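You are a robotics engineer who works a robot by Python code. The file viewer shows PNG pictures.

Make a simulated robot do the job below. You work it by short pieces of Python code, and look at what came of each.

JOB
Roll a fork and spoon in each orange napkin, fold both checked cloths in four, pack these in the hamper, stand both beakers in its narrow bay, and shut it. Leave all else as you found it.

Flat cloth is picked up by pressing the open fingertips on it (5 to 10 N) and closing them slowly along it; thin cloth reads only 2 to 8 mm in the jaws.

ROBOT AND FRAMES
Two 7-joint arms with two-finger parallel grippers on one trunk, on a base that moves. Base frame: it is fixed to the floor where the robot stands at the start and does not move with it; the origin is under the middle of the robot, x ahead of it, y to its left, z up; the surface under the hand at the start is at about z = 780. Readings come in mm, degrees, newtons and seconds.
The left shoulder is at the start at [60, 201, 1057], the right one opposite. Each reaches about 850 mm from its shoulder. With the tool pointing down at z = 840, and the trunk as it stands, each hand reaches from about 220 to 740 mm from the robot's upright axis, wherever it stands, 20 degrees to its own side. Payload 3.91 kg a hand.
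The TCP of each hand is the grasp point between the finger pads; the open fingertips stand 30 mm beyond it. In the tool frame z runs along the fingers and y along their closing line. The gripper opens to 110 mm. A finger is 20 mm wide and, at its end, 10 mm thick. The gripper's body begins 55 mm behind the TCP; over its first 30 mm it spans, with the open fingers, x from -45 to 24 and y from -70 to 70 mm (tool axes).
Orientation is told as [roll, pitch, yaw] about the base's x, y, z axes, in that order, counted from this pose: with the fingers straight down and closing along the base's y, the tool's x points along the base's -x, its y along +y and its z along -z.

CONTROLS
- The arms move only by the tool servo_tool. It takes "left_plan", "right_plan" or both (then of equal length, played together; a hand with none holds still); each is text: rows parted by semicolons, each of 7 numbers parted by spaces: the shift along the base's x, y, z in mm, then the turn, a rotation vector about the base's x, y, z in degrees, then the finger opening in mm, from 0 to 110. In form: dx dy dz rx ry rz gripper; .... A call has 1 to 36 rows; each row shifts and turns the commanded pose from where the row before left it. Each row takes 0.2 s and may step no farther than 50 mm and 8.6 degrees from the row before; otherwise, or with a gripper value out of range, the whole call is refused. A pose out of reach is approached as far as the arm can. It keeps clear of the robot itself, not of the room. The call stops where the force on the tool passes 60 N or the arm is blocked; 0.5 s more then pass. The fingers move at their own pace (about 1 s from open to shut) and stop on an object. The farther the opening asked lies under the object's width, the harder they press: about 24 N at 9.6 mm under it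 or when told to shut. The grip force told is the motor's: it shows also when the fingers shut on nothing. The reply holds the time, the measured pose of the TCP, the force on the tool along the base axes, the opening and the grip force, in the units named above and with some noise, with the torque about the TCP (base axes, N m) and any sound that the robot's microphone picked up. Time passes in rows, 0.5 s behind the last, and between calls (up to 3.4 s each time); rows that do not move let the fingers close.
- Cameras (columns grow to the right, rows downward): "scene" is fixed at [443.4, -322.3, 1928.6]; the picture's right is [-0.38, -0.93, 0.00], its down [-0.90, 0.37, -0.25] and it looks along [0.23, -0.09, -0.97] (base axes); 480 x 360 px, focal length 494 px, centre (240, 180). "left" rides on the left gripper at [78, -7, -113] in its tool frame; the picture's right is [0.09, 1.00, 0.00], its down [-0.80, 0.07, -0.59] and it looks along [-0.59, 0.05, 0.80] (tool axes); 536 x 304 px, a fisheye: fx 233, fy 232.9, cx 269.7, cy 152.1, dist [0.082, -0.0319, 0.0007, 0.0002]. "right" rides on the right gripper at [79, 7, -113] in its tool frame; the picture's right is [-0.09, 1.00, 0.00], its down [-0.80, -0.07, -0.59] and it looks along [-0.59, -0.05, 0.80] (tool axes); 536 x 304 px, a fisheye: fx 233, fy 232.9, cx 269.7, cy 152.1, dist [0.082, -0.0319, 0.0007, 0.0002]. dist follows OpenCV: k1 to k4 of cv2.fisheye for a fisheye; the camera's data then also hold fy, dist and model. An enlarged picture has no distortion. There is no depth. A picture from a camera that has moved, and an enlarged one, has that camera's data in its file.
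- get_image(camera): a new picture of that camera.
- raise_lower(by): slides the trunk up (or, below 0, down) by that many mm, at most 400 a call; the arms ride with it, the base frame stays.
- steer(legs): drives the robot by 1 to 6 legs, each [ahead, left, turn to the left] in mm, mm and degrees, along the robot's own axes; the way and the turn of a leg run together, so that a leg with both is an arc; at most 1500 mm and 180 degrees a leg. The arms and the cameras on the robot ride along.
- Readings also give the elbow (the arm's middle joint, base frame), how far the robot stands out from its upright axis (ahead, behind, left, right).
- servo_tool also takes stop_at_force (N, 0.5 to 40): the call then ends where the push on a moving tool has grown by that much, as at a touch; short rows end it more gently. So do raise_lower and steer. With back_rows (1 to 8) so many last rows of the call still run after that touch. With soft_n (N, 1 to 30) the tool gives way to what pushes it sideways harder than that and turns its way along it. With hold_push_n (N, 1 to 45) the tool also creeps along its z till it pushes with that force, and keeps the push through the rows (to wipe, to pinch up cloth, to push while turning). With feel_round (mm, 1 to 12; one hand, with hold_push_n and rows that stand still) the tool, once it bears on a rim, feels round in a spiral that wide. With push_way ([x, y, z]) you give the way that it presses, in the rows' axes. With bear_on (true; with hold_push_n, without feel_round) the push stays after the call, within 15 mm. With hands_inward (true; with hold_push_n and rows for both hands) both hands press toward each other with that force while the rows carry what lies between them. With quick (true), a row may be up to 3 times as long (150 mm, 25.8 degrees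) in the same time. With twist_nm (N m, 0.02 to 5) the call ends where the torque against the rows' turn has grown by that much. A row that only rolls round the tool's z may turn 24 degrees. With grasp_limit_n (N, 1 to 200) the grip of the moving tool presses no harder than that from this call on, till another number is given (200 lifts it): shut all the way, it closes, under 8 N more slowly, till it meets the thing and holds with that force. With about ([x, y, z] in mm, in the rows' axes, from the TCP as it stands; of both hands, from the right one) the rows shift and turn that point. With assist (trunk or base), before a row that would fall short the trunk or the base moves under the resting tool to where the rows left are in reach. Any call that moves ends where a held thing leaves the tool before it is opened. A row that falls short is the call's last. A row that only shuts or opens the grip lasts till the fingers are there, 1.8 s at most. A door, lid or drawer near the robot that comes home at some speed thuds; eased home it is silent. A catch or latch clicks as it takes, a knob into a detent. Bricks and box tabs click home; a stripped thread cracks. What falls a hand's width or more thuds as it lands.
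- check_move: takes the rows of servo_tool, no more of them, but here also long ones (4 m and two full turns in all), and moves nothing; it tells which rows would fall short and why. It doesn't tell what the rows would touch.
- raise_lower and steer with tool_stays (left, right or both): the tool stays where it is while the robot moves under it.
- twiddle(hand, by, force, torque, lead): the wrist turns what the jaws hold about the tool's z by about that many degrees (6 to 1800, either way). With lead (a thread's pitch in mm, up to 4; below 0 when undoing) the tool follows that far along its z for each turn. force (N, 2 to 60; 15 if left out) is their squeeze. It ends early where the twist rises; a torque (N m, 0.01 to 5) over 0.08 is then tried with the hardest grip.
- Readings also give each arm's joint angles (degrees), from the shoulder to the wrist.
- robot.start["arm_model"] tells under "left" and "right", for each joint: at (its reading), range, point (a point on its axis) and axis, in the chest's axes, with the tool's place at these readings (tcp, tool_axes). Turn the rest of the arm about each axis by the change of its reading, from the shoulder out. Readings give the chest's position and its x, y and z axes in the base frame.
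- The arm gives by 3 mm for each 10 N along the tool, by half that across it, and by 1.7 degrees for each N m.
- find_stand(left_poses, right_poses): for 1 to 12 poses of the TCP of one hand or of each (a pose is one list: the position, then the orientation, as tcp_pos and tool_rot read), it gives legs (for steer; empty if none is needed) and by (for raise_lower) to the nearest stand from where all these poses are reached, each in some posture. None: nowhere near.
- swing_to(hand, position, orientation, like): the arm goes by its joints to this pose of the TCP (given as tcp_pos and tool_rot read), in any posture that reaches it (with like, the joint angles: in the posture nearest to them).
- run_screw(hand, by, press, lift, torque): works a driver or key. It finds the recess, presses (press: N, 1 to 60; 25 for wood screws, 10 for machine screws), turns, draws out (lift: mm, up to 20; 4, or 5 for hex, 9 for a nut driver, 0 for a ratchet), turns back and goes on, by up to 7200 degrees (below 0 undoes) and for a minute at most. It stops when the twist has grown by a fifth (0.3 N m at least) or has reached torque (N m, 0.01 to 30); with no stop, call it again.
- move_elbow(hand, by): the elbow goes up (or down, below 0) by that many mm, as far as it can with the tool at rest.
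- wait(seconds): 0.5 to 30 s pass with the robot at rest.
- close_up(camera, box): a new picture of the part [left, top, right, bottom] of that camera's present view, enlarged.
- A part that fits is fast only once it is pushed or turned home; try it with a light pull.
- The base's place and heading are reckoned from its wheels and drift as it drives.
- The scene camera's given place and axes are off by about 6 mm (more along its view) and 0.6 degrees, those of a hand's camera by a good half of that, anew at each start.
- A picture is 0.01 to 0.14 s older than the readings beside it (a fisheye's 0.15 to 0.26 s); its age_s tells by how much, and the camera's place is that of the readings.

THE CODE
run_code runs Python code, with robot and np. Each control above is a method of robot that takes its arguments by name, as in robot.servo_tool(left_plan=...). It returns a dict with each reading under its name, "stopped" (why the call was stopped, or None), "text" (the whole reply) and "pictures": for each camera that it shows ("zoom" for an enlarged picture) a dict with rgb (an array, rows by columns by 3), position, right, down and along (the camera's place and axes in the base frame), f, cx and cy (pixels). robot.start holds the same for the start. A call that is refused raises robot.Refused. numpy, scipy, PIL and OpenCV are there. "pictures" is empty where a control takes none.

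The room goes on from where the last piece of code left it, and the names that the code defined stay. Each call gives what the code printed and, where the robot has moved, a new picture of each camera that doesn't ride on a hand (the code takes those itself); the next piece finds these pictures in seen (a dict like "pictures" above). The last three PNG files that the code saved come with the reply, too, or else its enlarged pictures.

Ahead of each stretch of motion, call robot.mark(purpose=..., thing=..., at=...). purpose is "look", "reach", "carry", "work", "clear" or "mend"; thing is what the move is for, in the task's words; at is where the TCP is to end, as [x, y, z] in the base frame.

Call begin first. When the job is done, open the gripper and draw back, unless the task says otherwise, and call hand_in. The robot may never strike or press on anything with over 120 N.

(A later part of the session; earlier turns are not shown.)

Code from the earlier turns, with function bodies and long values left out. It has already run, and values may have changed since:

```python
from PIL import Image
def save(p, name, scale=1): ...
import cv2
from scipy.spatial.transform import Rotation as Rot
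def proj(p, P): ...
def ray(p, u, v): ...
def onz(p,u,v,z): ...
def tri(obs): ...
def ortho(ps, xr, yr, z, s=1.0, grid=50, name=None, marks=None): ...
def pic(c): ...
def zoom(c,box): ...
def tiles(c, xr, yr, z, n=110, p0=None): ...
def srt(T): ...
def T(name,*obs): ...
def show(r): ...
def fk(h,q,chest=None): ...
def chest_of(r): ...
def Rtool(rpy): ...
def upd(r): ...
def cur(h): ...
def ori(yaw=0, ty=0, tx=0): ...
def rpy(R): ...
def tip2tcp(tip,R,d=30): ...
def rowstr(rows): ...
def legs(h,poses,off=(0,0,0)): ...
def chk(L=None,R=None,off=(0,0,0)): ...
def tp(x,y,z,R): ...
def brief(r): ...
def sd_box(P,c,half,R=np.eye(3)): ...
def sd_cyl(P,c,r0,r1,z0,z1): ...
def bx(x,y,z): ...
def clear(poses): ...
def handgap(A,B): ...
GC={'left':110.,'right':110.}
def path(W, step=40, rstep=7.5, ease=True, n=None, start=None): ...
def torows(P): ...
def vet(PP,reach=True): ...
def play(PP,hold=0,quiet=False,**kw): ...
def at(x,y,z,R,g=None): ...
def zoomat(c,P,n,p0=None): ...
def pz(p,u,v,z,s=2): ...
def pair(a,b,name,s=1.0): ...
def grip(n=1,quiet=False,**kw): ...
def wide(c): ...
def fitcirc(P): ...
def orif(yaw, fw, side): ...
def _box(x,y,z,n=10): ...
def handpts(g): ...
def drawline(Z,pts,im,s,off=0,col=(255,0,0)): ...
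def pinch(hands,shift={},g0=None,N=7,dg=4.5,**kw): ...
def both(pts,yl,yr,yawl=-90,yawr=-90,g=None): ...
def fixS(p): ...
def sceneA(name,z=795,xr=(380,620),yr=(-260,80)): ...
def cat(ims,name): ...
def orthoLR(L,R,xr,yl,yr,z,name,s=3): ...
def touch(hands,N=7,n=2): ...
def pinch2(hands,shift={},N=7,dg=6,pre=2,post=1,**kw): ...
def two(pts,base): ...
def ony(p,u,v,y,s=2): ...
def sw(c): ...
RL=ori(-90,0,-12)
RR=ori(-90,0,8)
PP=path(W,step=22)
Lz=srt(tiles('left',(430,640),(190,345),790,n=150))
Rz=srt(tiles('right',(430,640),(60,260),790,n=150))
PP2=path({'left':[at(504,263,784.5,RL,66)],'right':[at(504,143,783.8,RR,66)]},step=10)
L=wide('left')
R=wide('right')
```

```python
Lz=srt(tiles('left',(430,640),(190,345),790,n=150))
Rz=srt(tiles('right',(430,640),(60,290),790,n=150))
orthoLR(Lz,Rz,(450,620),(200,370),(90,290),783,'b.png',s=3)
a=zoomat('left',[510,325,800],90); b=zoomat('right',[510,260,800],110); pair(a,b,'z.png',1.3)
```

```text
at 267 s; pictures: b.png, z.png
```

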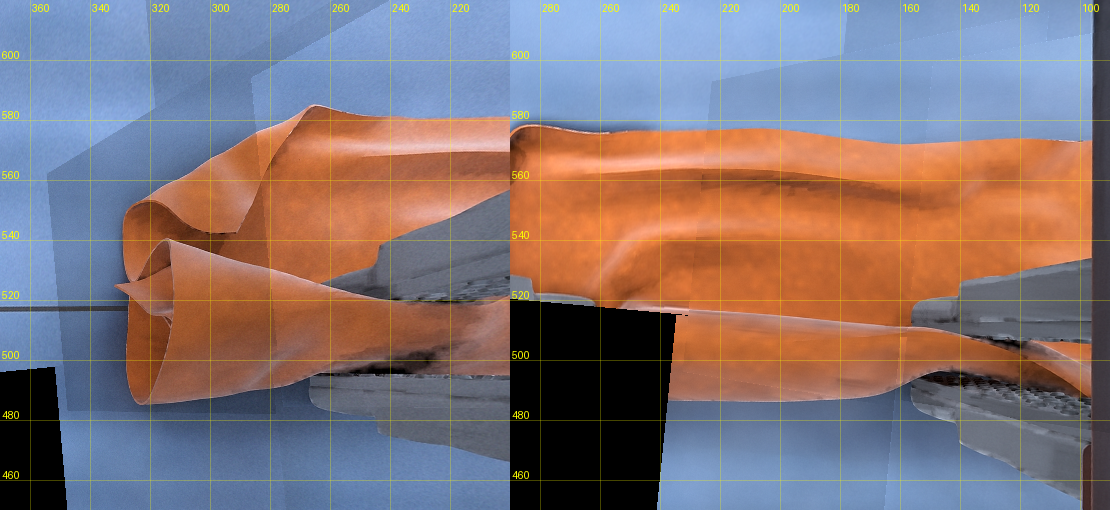

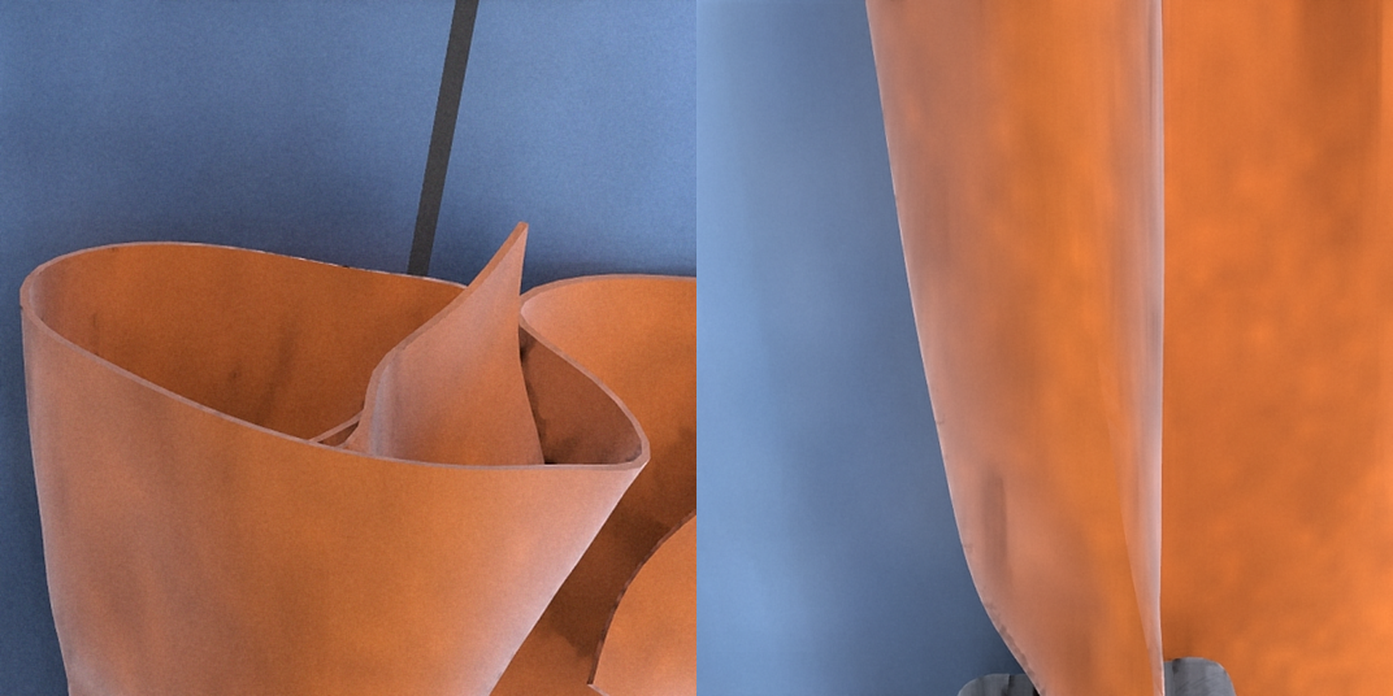

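```python
robot.mark(purpose='work',thing='left napkin roll: lift it onto its tail',at=[495,269,890])
baseB={'left':(504,263,785.5,-12),'right':(504.5,143.3,784.2,8)}
PP=path(two([(-6,30,-5),(-18,70,-17),(-16,80,-20)],baseB),step=18); vet(PP); r=play(PP)
L=wide('left'); R=wide('right'); pair(L,R,'lr.png',1.0)
L=sw('left'); R=sw('right'); pair(L,R,'lr2.png',1.0)
```

```text
left 6 rows; clearance {}
right 6 rows; clearance {}
hand gap 23
every row is in reach
t=268.6 stop=None base=[9.2, 57.0, -0.1] chest=[13.1, 60.6, 1057.4]
 L p=[497.2, 268.1, 891.4] rot=[-21.1, -11.4, -86.1] F=[-3.2, -3.4, 1.7] T=[-0.05, -0.04, 0.03] w=16.8 g=12.2 elbow=[317.0, 383.0, 1254.0] q=[10.9, 47.8, 10.4, 80.1, -16.0, 73.5, -79.7]
 R p=[498.3, 139.1, 890.7] rot=[-20.6, 7.5, -92.8] F=[2.4, 3.5, -3.1] T=[-0.25, -0.05, -0.3] w=12.6 g=13.4 elbow=[346.0, -54.0, 1231.0] q=[-27.3, 66.8, -1.9, 62.1, 0.8, 74.1, 120.7]
  >> left joints allow a turn about the tool's z of: [110.0, -300.0] | right joints allow a turn about the tool's z of: [70.0, -320.0]
at 269 s; pictures: scene, lr.png, lr2.png
```

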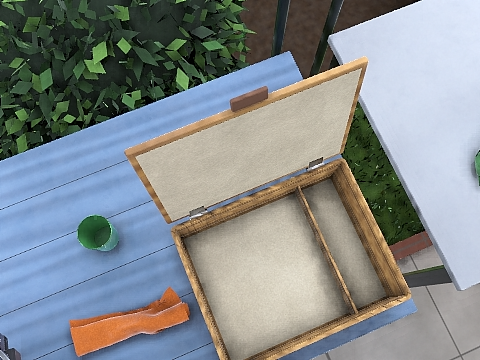

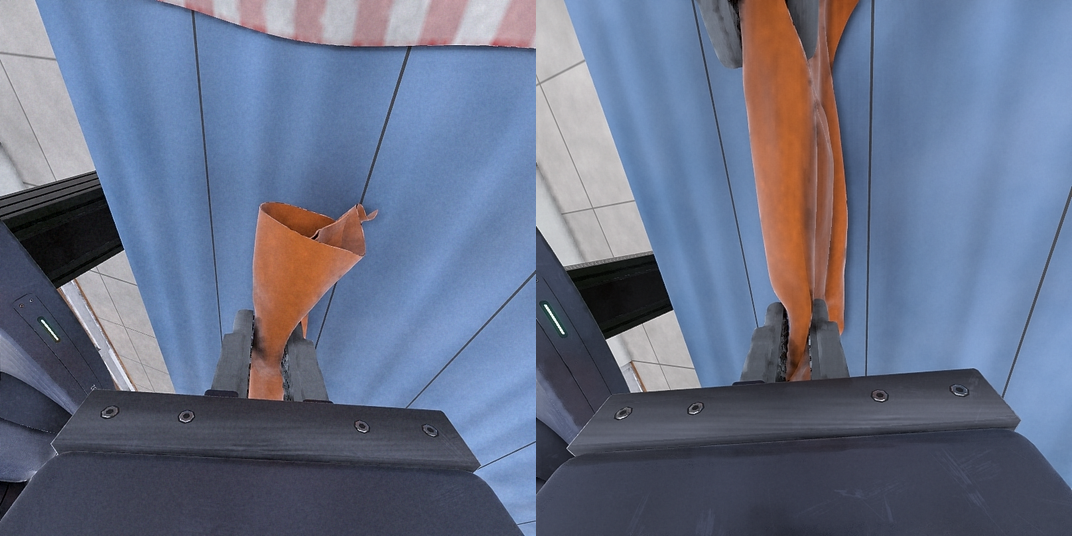

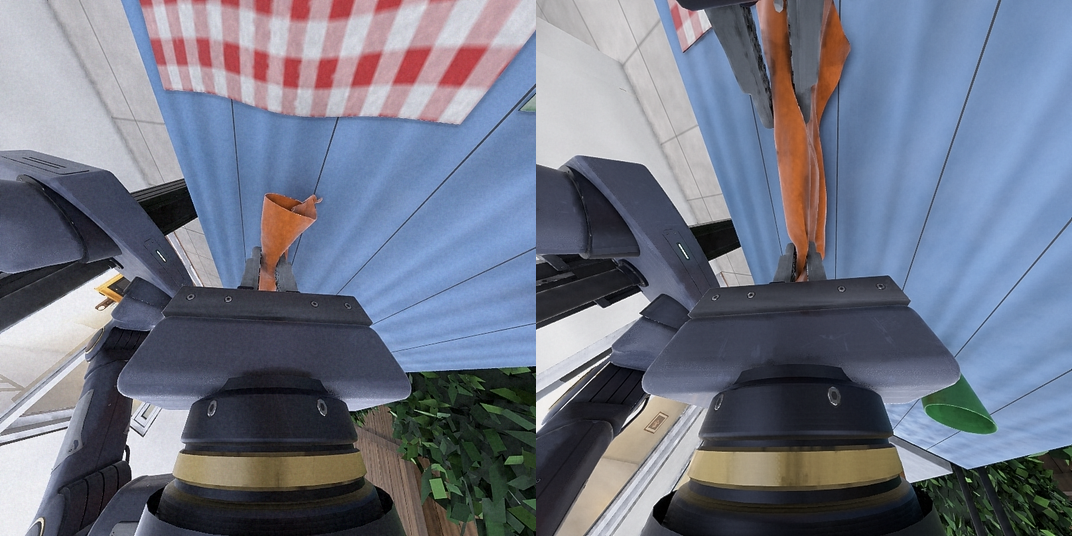

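```python
robot.mark(purpose='work',thing='left napkin roll: lay it on its tail',at=[603,269,820])
PP=path(two([(5,74,-19),(35,56,-12),(62,34,-2),(85,18,9),(104,10,18),(110,8,22)],baseB),step=16); vet(PP); r=play(PP)
L=wide('left'); R=wide('right'); pair(L,R,'lr.png',1.0)
Lz=srt(tiles('left',(500,680),(190,345),790,n=150))
Rz=srt(tiles('right',(500,680),(60,290),790,n=150))
orthoLR(Lz,Rz,(500,680),(200,370),(90,290),783,'b.png',s=3)
```

```text
left 10 rows; clearance {}
right 10 rows; clearance {}
hand gap 22
every row is in reach
t=271.7 stop=None base=[9.2, 57.0, -0.1] chest=[13.0, 60.6, 1057.4]
 L p=[602.8, 268.7, 818.9] rot=[22.4, -11.2, -94.1] F=[-3.4, -2.4, -0.9] T=[-0.11, -0.03, -0.02] w=16.5 g=13.6 elbow=[328.0, 387.0, 1236.0] q=[12.6, 51.3, 6.6, 90.1, -28.0, 18.0, -80.0]
 R p=[604.0, 139.8, 821.5] rot=[22.1, 7.7, -86.8] F=[2.8, 3.0, -0.4] T=[0.08, -0.08, -0.33] w=12.6 g=14.1 elbow=[329.0, -5.0, 1225.0] q=[-35.7, 70.9, -17.0, 73.1, -10.6, 23.7, 125.5]
  >> left joints allow a turn about the tool's z of: [120.0, -330.0] | right joints allow a turn about the tool's z of: [90.0, -330.0]
at 272 s; pictures: scene, lr.png, b.png
```

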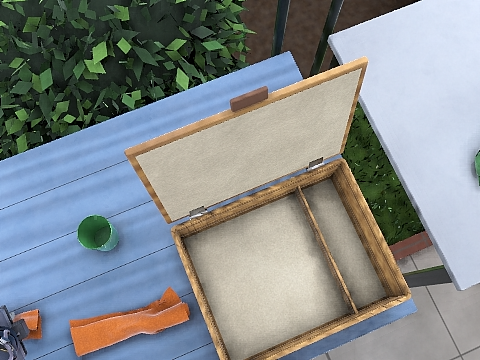

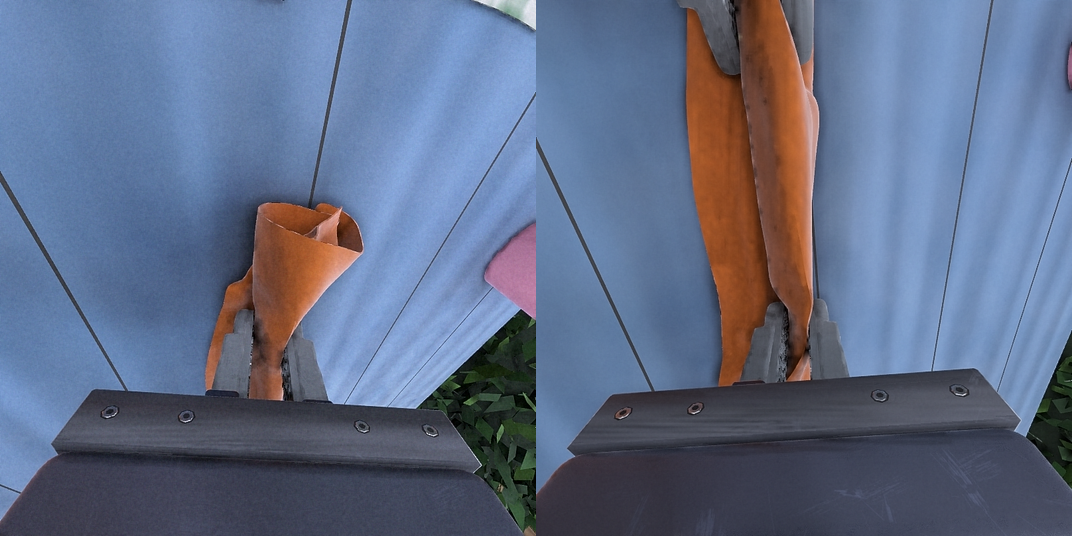

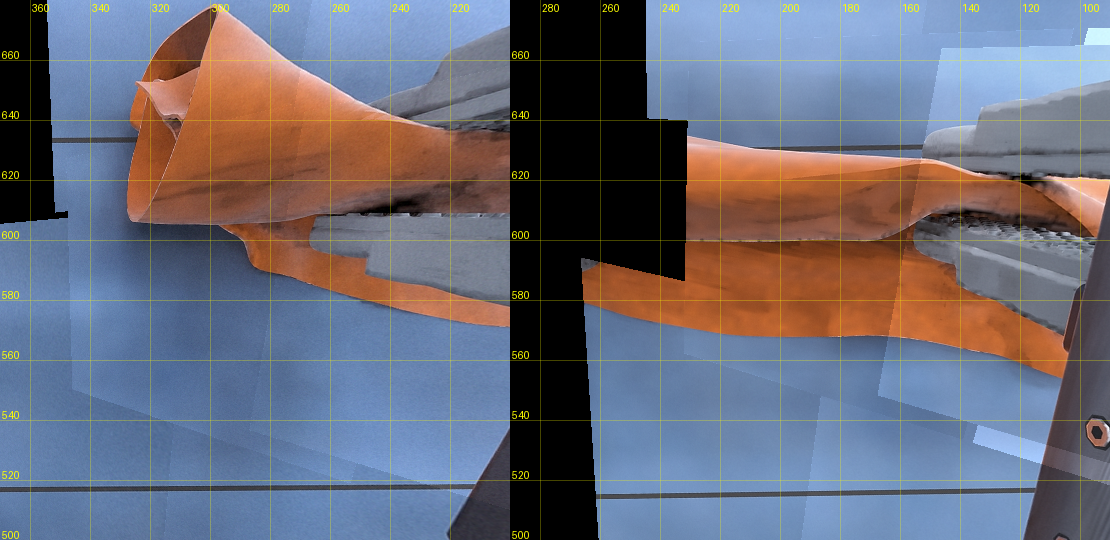

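```python
robot.mark(purpose='clear',thing='left napkin roll',at=[545,269,880])
r=grip(1,quiet=True,left=27,right=24,grasp_limit_n=200)
W=two([(103,14,22),(88,24,22),(70,38,18),(52,62,8)],baseB)
for h,gs in (('left',(34,40,44,44)),('right',(32,38,44,44))):
    W[h]=[(a,b,g) for (a,b,_),g in zip(W[h],gs)]
PP=path(W,step=13); vet(PP); r=play(PP)
L=wide('left'); R=wide('right'); pair(L,R,'lr.png',1.0)
Lz=srt(tiles('left',(500,680),(190,345),790,n=120))
Rz=srt(tiles('right',(500,680),(60,290),790,n=120))
orthoLR(Lz,Rz,(520,680),(190,360),(70,270),790,'b.png',s=3)
```

```text
left 8 rows; clearance {}
right 8 rows; clearance {}
hand gap 22
every row is in reach
t=275.5 stop=None base=[9.2, 57.0, -0.1] chest=[12.8, 60.6, 1057.6]
 L p=[551.8, 268.9, 877.3] rot=[8.2, -12.1, -91.4] F=[-0.6, 0.2, -0.1] T=[-0.04, -0.09, 0.03] w=43.2 g=0.0 elbow=[294.0, 393.0, 1275.0] q=[12.7, 42.5, 10.9, 91.6, -22.7, 39.7, -80.3]
 R p=[551.6, 139.1, 875.4] rot=[8.3, 8.3, -88.7] F=[-0.1, 0.2, -0.2] T=[-0.03, 0.0, 0.0] w=44.7 g=0.0 elbow=[317.0, -39.0, 1264.0] q=[-34.1, 62.1, -9.9, 75.2, -8.0, 41.7, 123.3]
  >> left joints allow a turn about the tool's z of: [110.0, -310.0] | right joints allow a turn about the tool's z of: [80.0, -330.0]
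at 276 s; pictures: scene, lr.png, b.png
```

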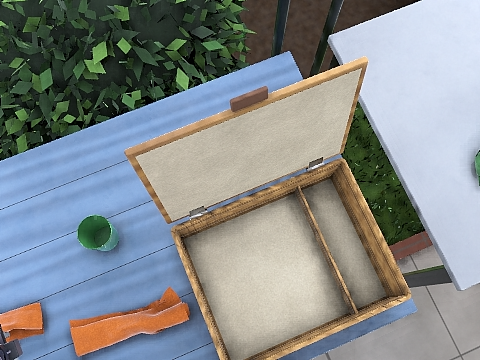

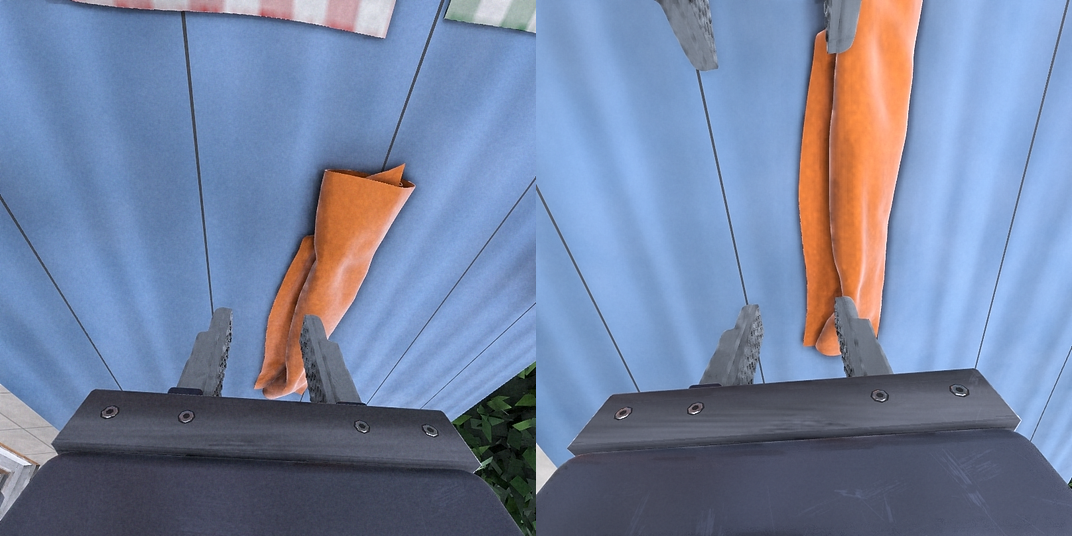

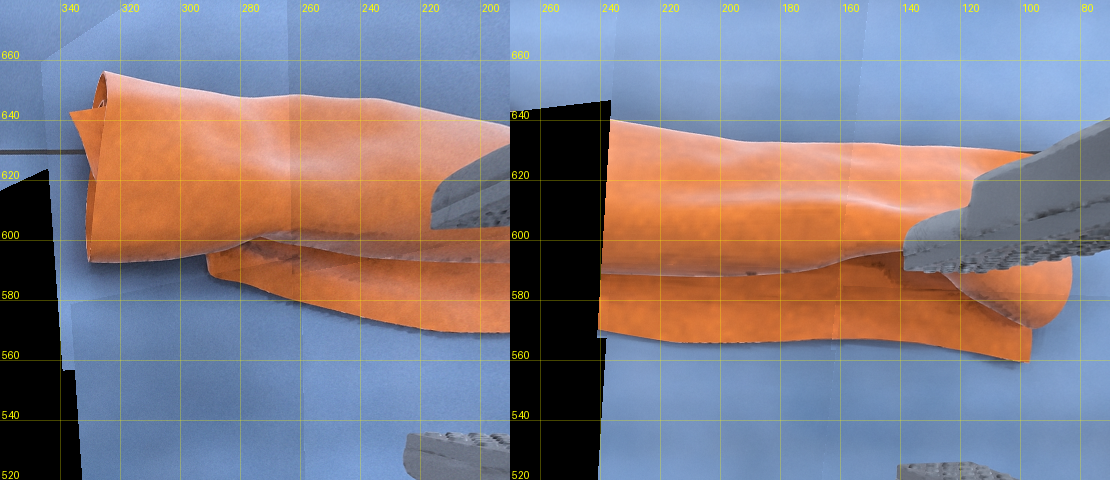

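```python
sceneA('a.png',z=790,xr=(420,680),yr=(-280,120))
im=Image.open('a.png'); print(im.size)
z1=zoom('scene',[60,280,130,360]); z2=zoom('scene',[130,275,200,345]); pair(z1,z2,'z.png',1.5)
```

```text
(1400, 910)
at 276 s; pictures: a.png, z.png
```

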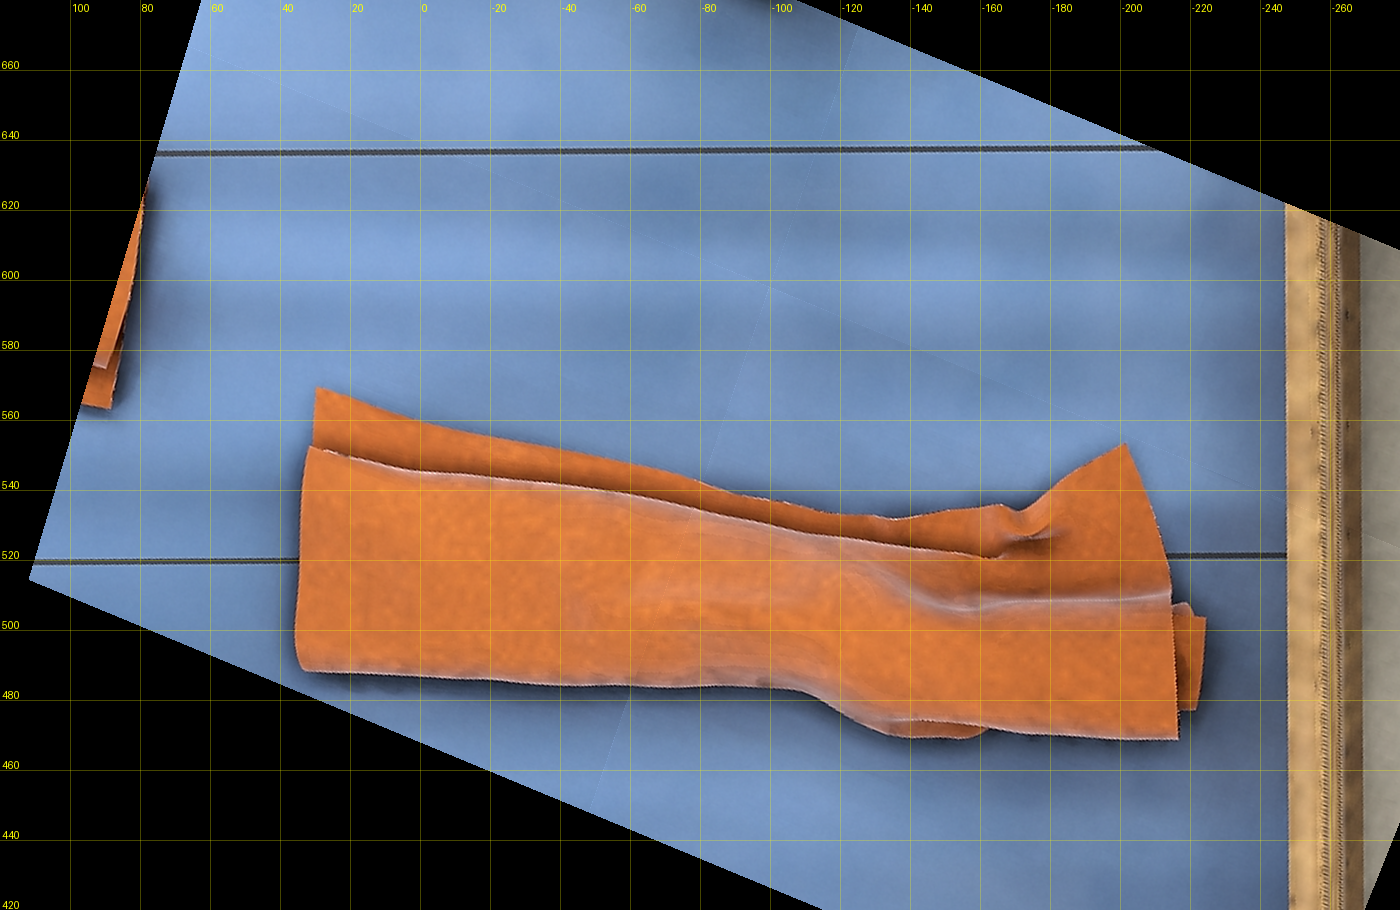

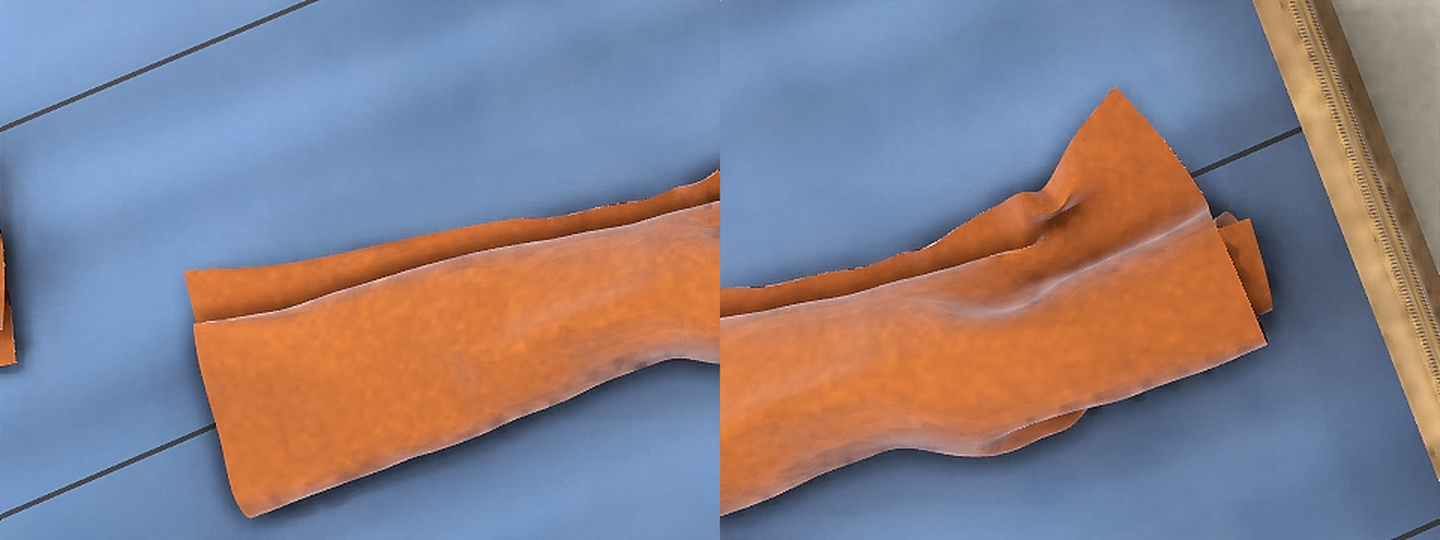

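```python
robot.mark(purpose='reach',thing='tail of right orange napkin',at=[560,8,840])
W={'left':[at(558,140,850,ori(-90,5,-5),25),at(560,30,832,ori(-88,4,0),6),at(560,8,812,ori(-86,4,0),4)],
   'right':[at(548,-20,850,ori(-90,5,3),25),at(536,-165,832,ori(-90,3,0),6),at(534,-188,812,ori(-90,2,0),4)]}
PP=path(W,step=38); vet(PP)
r=play(PP)
Lz=srt(tiles('left',(450,620),(-90,60),790,n=130))
Rz=srt(tiles('right',(450,620),(-240,-50),790,n=130))
orthoLR(Lz,Rz,(450,620),(-100,70),(-240,-40),784,'b.png',s=3)
L=wide('left'); R=wide('right'); pair(L,R,'lr.png',1.0)
```

```text
left 10 rows; clearance {}
right 10 rows; clearance {'wallL': (24, 10)}
hand gap 23
every row is in reach
t=279.0 stop=None base=[9.2, 57.0, -0.1] chest=[13.0, 59.0, 1057.5]
 L p=[557.5, 9.3, 841.2] rot=[3.8, -0.3, -86.0] F=[-0.7, -0.4, 0.2] T=[0.04, -0.11, 0.0] w=4.2 g=0.0 elbow=[352.0, 181.0, 1227.0] q=[-25.3, 67.0, 1.5, 69.8, -27.2, 51.8, -42.0]
 R p=[533.8, -187.6, 841.7] rot=[1.8, -0.1, -90.0] F=[0.0, 0.2, -0.2] T=[-0.03, 0.01, 0.0] w=3.0 g=0.0 elbow=[317.0, -202.0, 1281.0] q=[-4.6, 47.1, -15.1, 90.7, -13.8, 39.9, 94.6]
  >> left joints allow a turn about the tool's z of: [140.0, -260.0] | right joints allow a turn about the tool's z of: [130.0, -300.0]
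at 279 s; pictures: scene, b.png, lr.png
```

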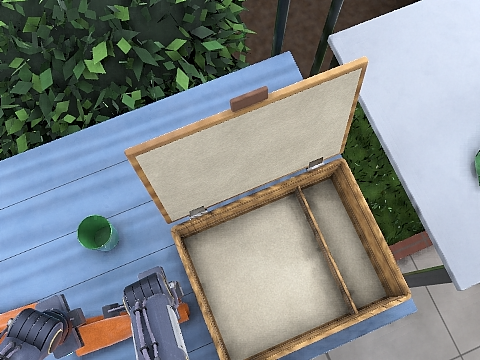

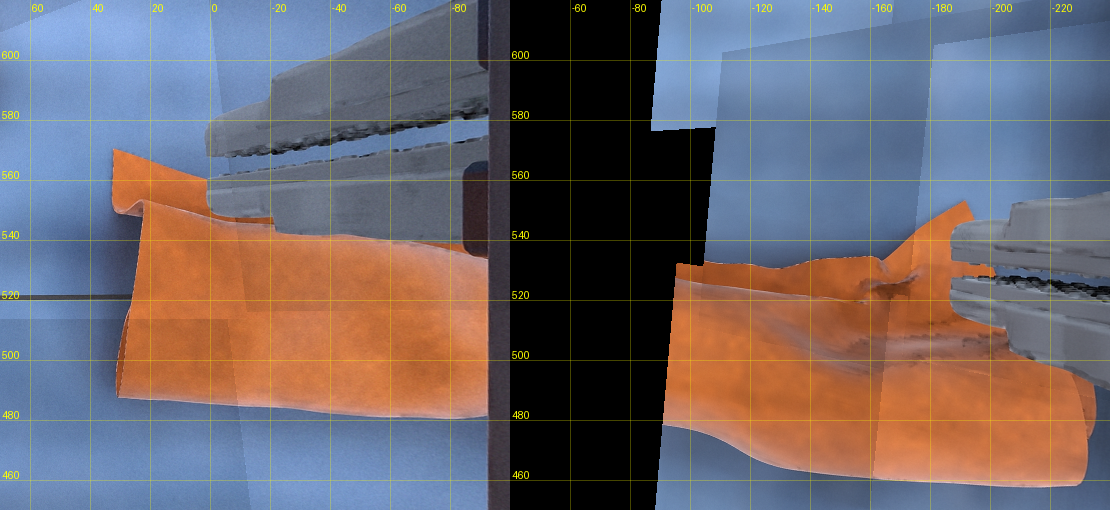

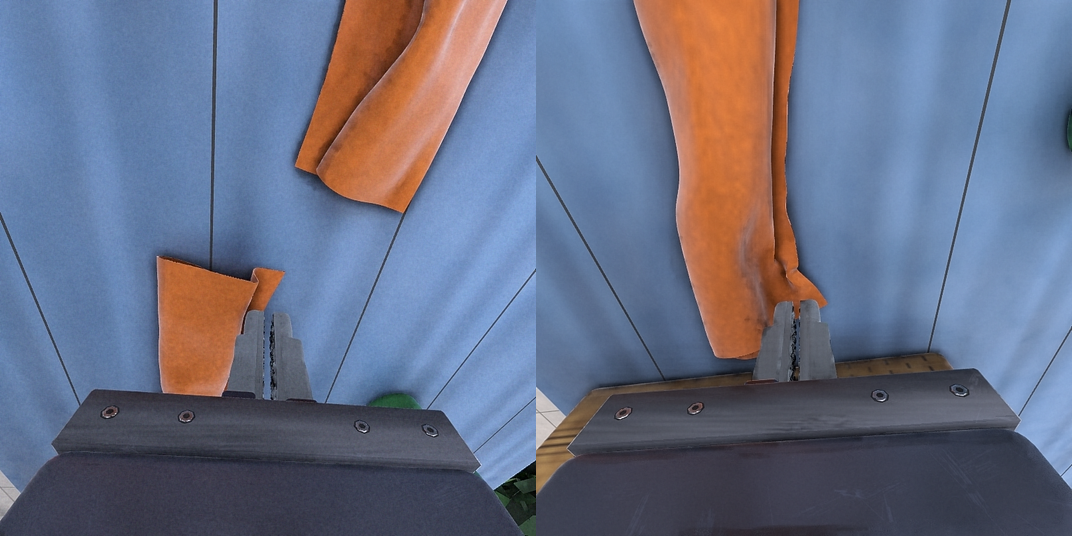

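```python
robot.mark(purpose='work',thing='right orange napkin: draw out the tail',at=[645,10,812])
PP=path({'left':[at(563,10,783,ori(-86,4,0),4)],'right':[at(536,-190,782.8,ori(-90,2,0),4)]},step=12)
play(PP,quiet=True)
def drag2(sh,n,N=4,pre=2,**kw):
    plans={}
    for h,s in sh.items():
        s=np.array(s,float)
        plans[h+'_plan']=rowstr([[0]*6+[GC[h]]]*pre+[list(s/n)+[0,0,0,GC[h]]]*n)
    r=upd(robot.servo_tool(hold_push_n=N,**plans,**kw)); brief(r); return r
r=drag2({'left':(40,0,0),'right':(40,0,0)},5)
Lz=srt(tiles('left',(450,660),(-90,60),790,n=130))
Rz=srt(tiles('right',(450,660),(-240,-50),790,n=130))
orthoLR(Lz,Rz,(450,660),(-100,70),(-240,-40),784,'b.png',s=3)
L=wide('left'); R=wide('right'); pair(L,R,'lr.png',1.0)
```

```text
t=282.0 stop=None base=[9.2, 57.0, -0.1] chest=[12.6, 59.0, 1057.6]
 L p=[600.5, 9.5, 812.2] rot=[4.3, -0.1, -86.0] F=[-1.6, -0.2, 2.4] T=[0.02, -0.09, 0.01] w=4.5 g=0.2 elbow=[372.0, 172.0, 1181.0] q=[-22.6, 75.3, 1.8, 56.7, -27.2, 55.1, -46.5]
 R p=[575.0, -190.0, 811.5] rot=[1.7, -0.1, -90.0] F=[-1.4, 0.2, 4.5] T=[-0.08, 0.05, 0.0] w=3.3 g=0.5 elbow=[348.0, -199.0, 1241.0] q=[-2.0, 55.5, -14.1, 79.4, -12.3, 42.6, 92.7]
  >> left joints allow a turn about the tool's z of: [140.0, -250.0] | right joints allow a turn about the tool's z of: [120.0, -290.0]
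at 282 s; pictures: scene, b.png, lr.png
```

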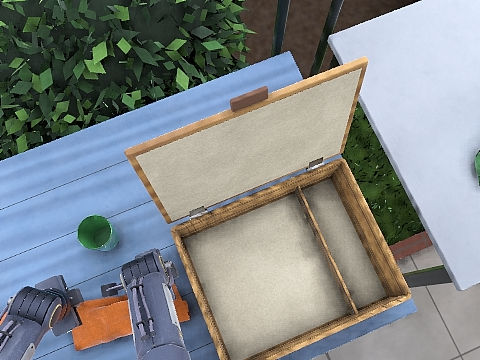

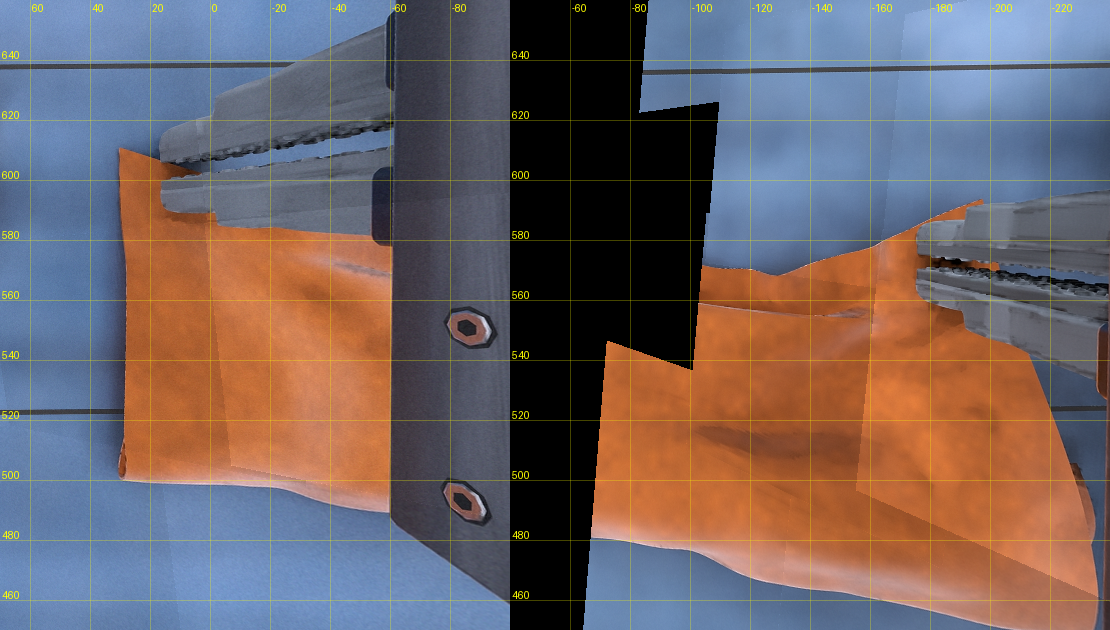

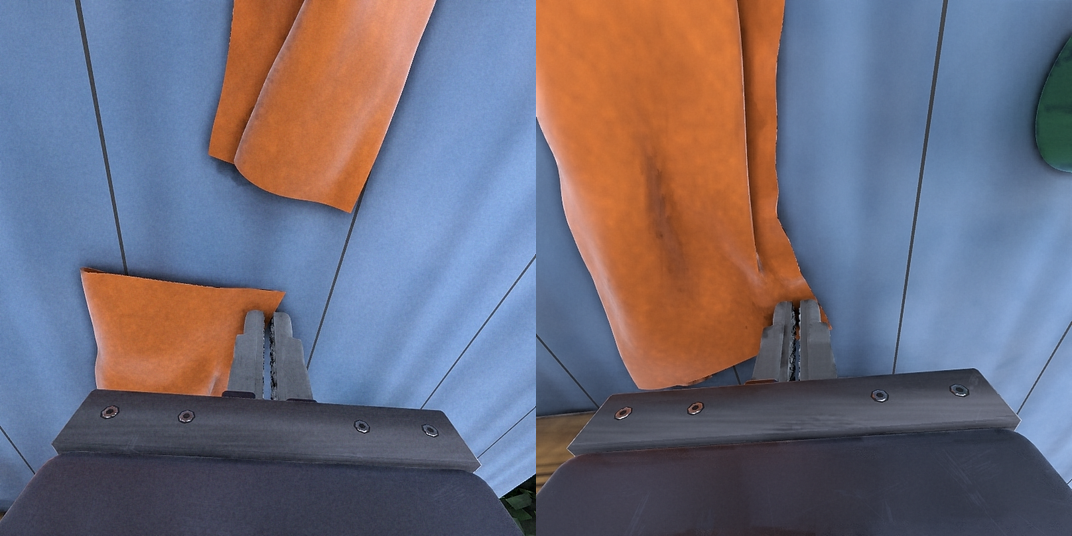

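```python
r=drag2({'left':(36,0,0),'right':(44,0,0)},5,pre=0)
Lz=srt(tiles('left',(470,680),(-90,60),790,n=130))
Rz=srt(tiles('right',(470,680),(-240,-50),790,n=130))
orthoLR(Lz,Rz,(470,680),(-100,70),(-240,-40),784,'b.png',s=3)
L=sw('left'); R=sw('right'); pair(L,R,'lr.png',1.0)
sceneA('a.png',z=790,xr=(460,690),yr=(-260,80))
```

```text
t=283.6 stop=None base=[9.2, 57.0, -0.1] chest=[12.8, 58.9, 1057.6]
 L p=[637.2, 9.5, 812.2] rot=[4.3, -0.1, -86.0] F=[-1.6, -0.3, 2.5] T=[0.01, -0.12, 0.01] w=4.5 g=0.4 elbow=[382.0, 166.0, 1147.0] q=[-21.0, 81.2, 2.8, 42.9, -26.5, 62.0, -51.4]
 R p=[619.2, -190.0, 811.5] rot=[1.9, -0.1, -90.0] F=[-0.7, -0.1, 3.2] T=[-0.02, 0.04, 0.0] w=3.3 g=0.2 elbow=[366.0, -194.0, 1213.0] q=[-0.9, 61.2, -13.2, 66.6, -11.1, 49.5, 91.3]
  >> left joints allow a turn about the tool's z of: [130.0, -240.0] | right joints allow a turn about the tool's z of: [110.0, -290.0]
at 284 s; pictures: scene, b.png, lr.png, a.png
```

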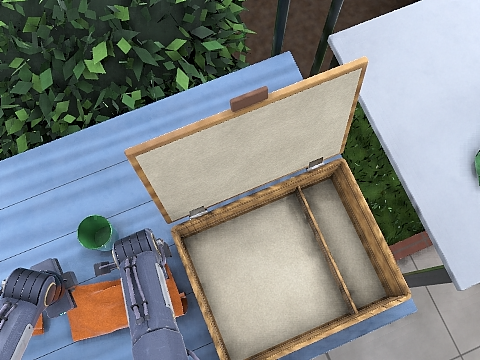

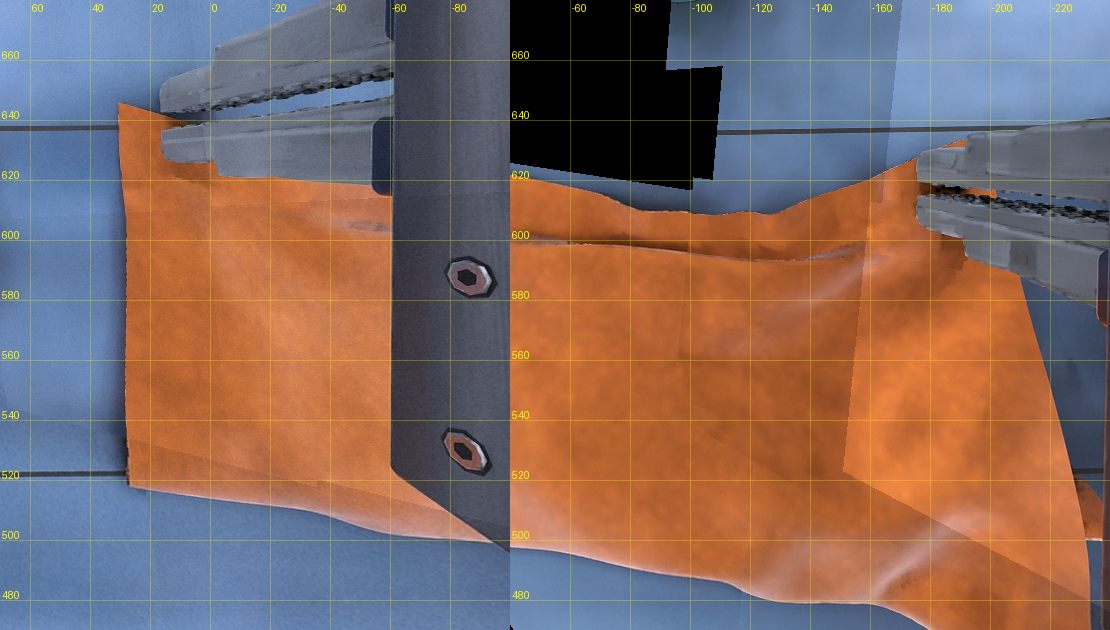

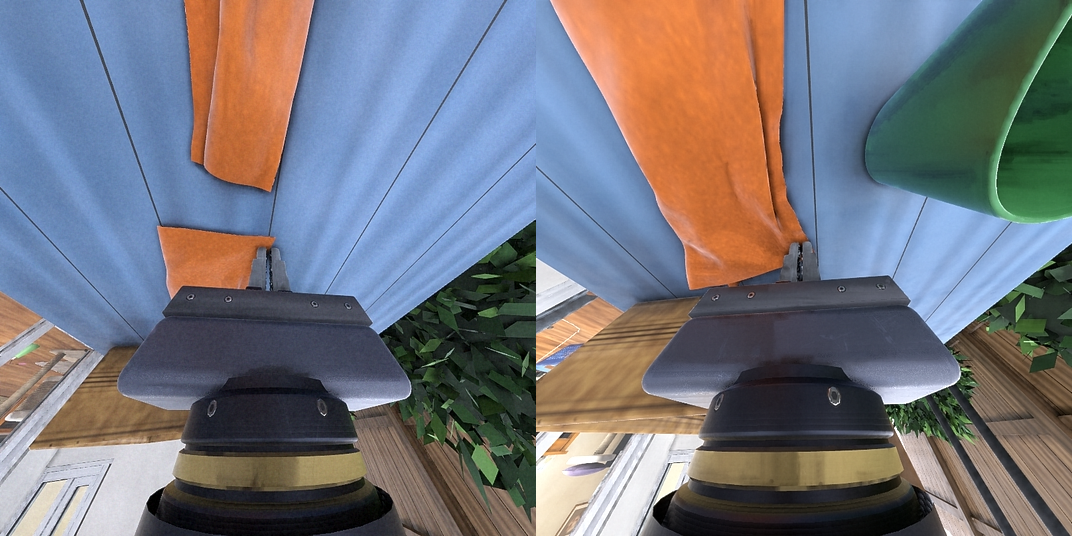

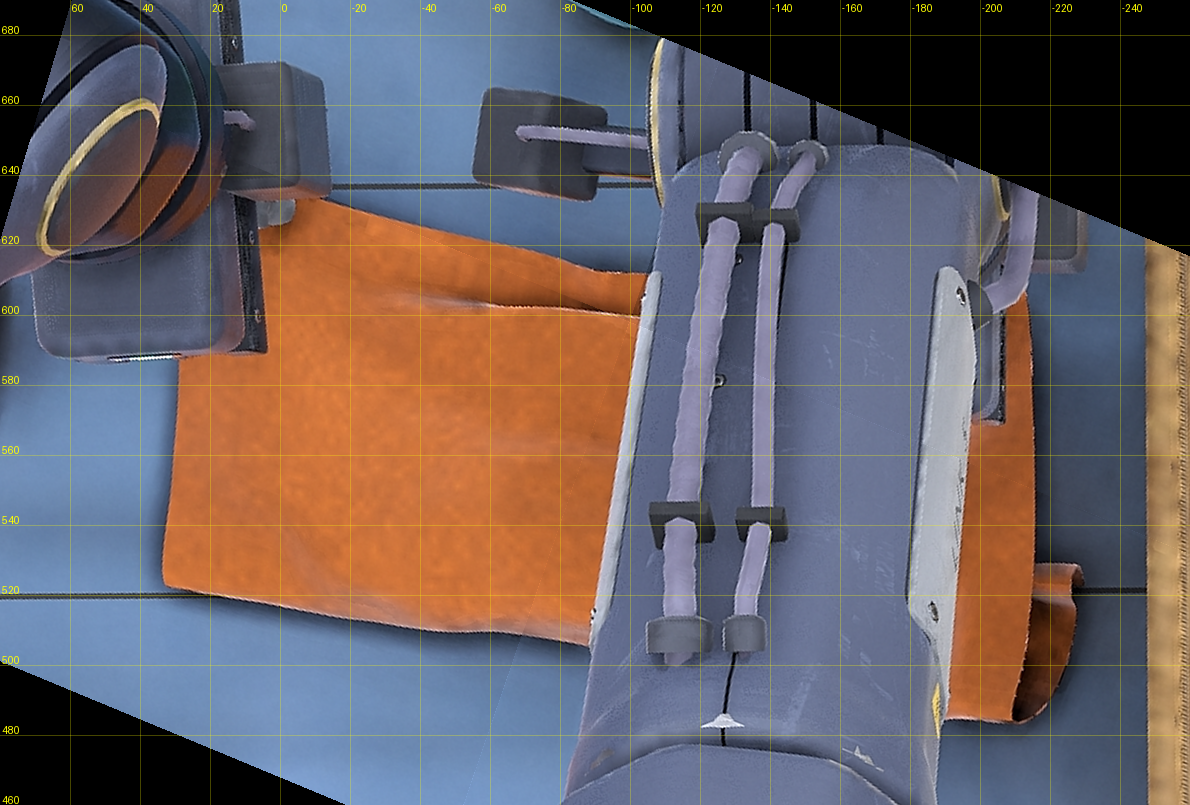

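```python
def Rz(a): return Rot.from_euler('z',a,degrees=True).as_matrix()
def Ry(a): return Rot.from_euler('y',a,degrees=True).as_matrix()
def pairW(pts,half,txl=-12,txr=8,yawl=-90,yawr=-90,dzl=0,dzr=0):
    # pts: (cx,cy,z,psi,ty[,gl,gr]) fingertip mid-point of the pair
    W={'left':[],'right':[]}
    for p in pts:
        cx,cy,z,psi,ty=p[:5]; gl,gr=(p[5:7] if len(p)>5 else (None,None))
        for h,sg,tx,yw,g,dz in (('left',1,txl,yawl,gl,dzl),('right',-1,txr,yawr,gr,dzr)):
            o=Rz(psi)@np.array([0,sg*half,0.])
            W[h].append(at(cx+o[0],cy+o[1],z+dz,Rz(psi)@Ry(-ty)@ori(yw,0,tx),g))
    return W
robot.mark(purpose='reach',thing='right napkin roll',at=[538,-20,845])
Wend=pairW([(528,-89,818,-10,0,66,70)],64)
W={'left':[at(625,8,808,ori(-88,4,-2),20),at(570,-12,826,ori(-96,2,-9),55),Wend['left'][0]],
   'right':[at(605,-186,808,ori(-92,2,1),20),at(548,-166,826,ori(-97,1,6),58),Wend['right'][0]]}
PP=path(W,step=22); vet(PP); r=play(PP)
Lz=srt(tiles('left',(470,680),(-100,60),790,n=130))
Rz_=srt(tiles('right',(470,680),(-240,-30),790,n=130))
orthoLR(Lz,Rz_,(460,670),(-100,70),(-240,-20),788,'b.png',s=3)
L=wide('left'); R=wide('right'); pair(L,R,'lr.png',1.0)
```

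```text
left 7 rows; clearance {}
right 7 rows; clearance {'wallL': (22, 0), 'wallF': (25, 0), 'lid': (34, 0), 'green': (34, 0)}
hand gap 31
every row is in reach
t=285.8 stop=None base=[9.2, 57.0, -0.1] chest=[12.9, 58.9, 1057.5]
 L p=[539.7, -20.1, 846.6] rot=[0.0, -12.1, -100.2] F=[-0.8, -0.1, -0.1] T=[0.0, -0.13, 0.03] w=66.6 g=0.1 elbow=[366.0, 216.0, 1216.0] q=[-18.0, 66.8, 12.3, 70.6, -23.4, 50.8, -60.2]
 R p=[515.6, -155.9, 847.0] rot=[0.2, 8.0, -99.9] F=[-0.1, 0.4, 0.2] T=[-0.05, 0.0, 0.0] w=70.5 g=0.0 elbow=[307.0, -210.0, 1289.0] q=[-3.8, 44.6, -12.9, 95.1, -4.9, 38.3, 98.1]
  >> left joints allow a turn about the tool's z of: [130.0, -280.0] | right joints allow a turn about the tool's z of: [120.0, -310.0]
at 286 s; pictures: scene, b.png, lr.png
```

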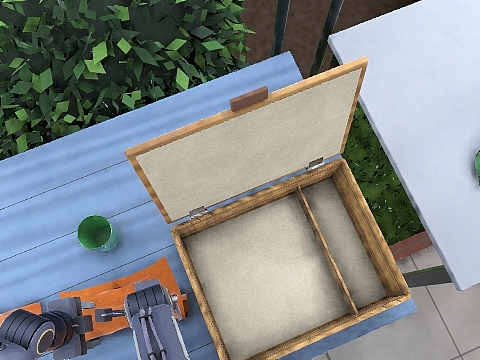

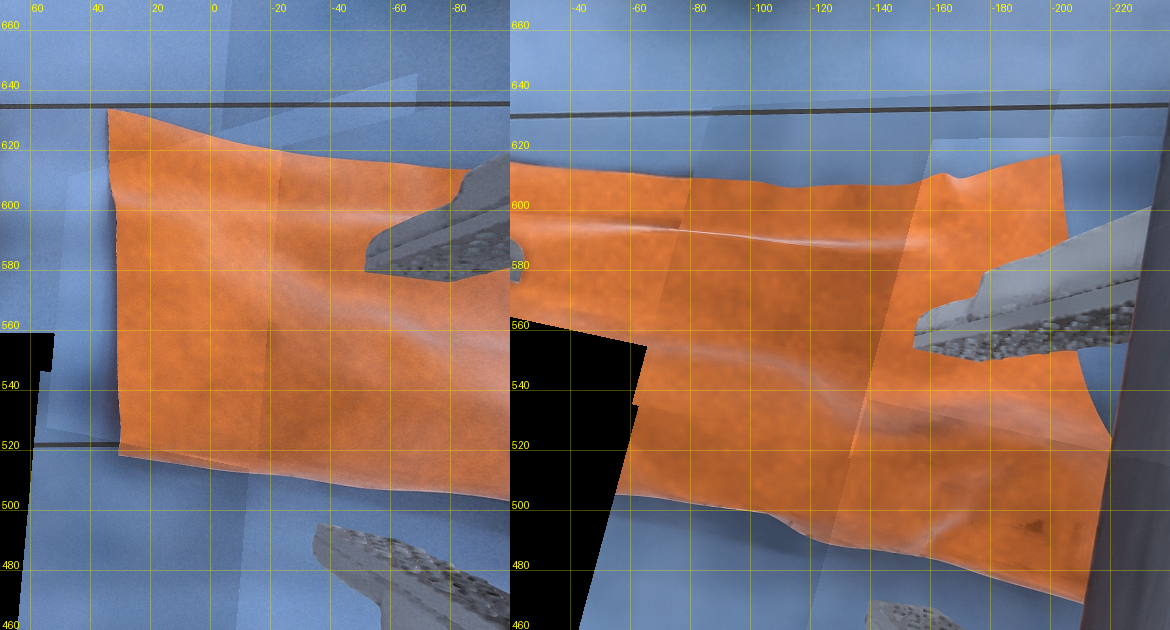

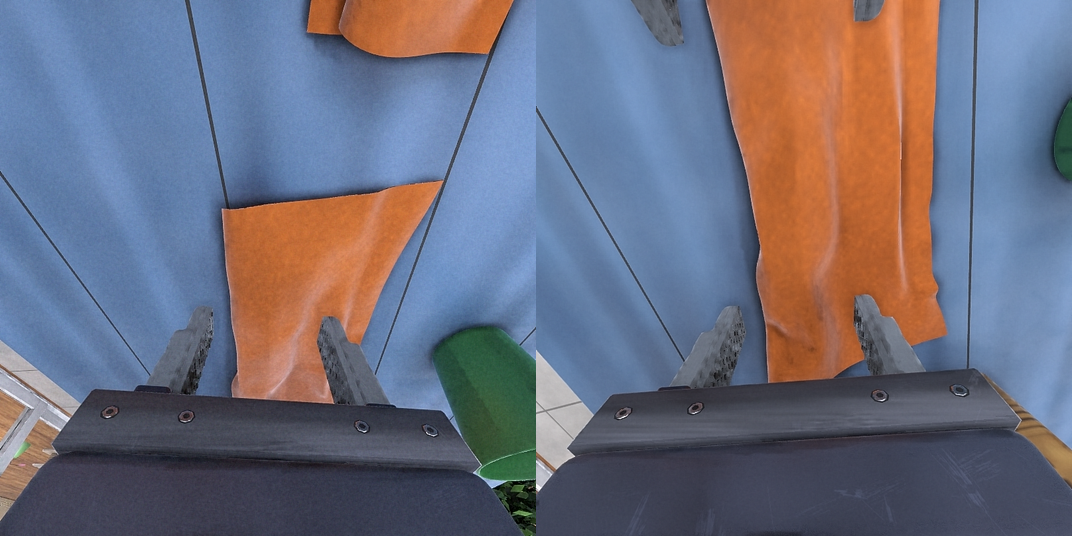

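```python
a=zoomat('left',[550,-15,790],90); b=zoomat('right',[540,-50,790],110)
def enh(p):
    g=cv2.cvtColor(p['rgb'],cv2.COLOR_RGB2LAB); cl=cv2.createCLAHE(clipLimit=4,tileGridSize=(3,3)); g[...,0]=cl.apply(g[...,0]); q=dict(p); q['rgb']=cv2.cvtColor(g,cv2.COLOR_LAB2RGB); return q
pair(enh(a),enh(b),'z.png',1.4)
c=zoom('right',[200,0,400,120]); save(enh(c),'z2.png',1.5)
print(a['position'],b['position'])
```

```text
[551.3  80.4 940.9] [532.9 -95.4 970.1]
at 286 s; pictures: z.png, z2.png
```

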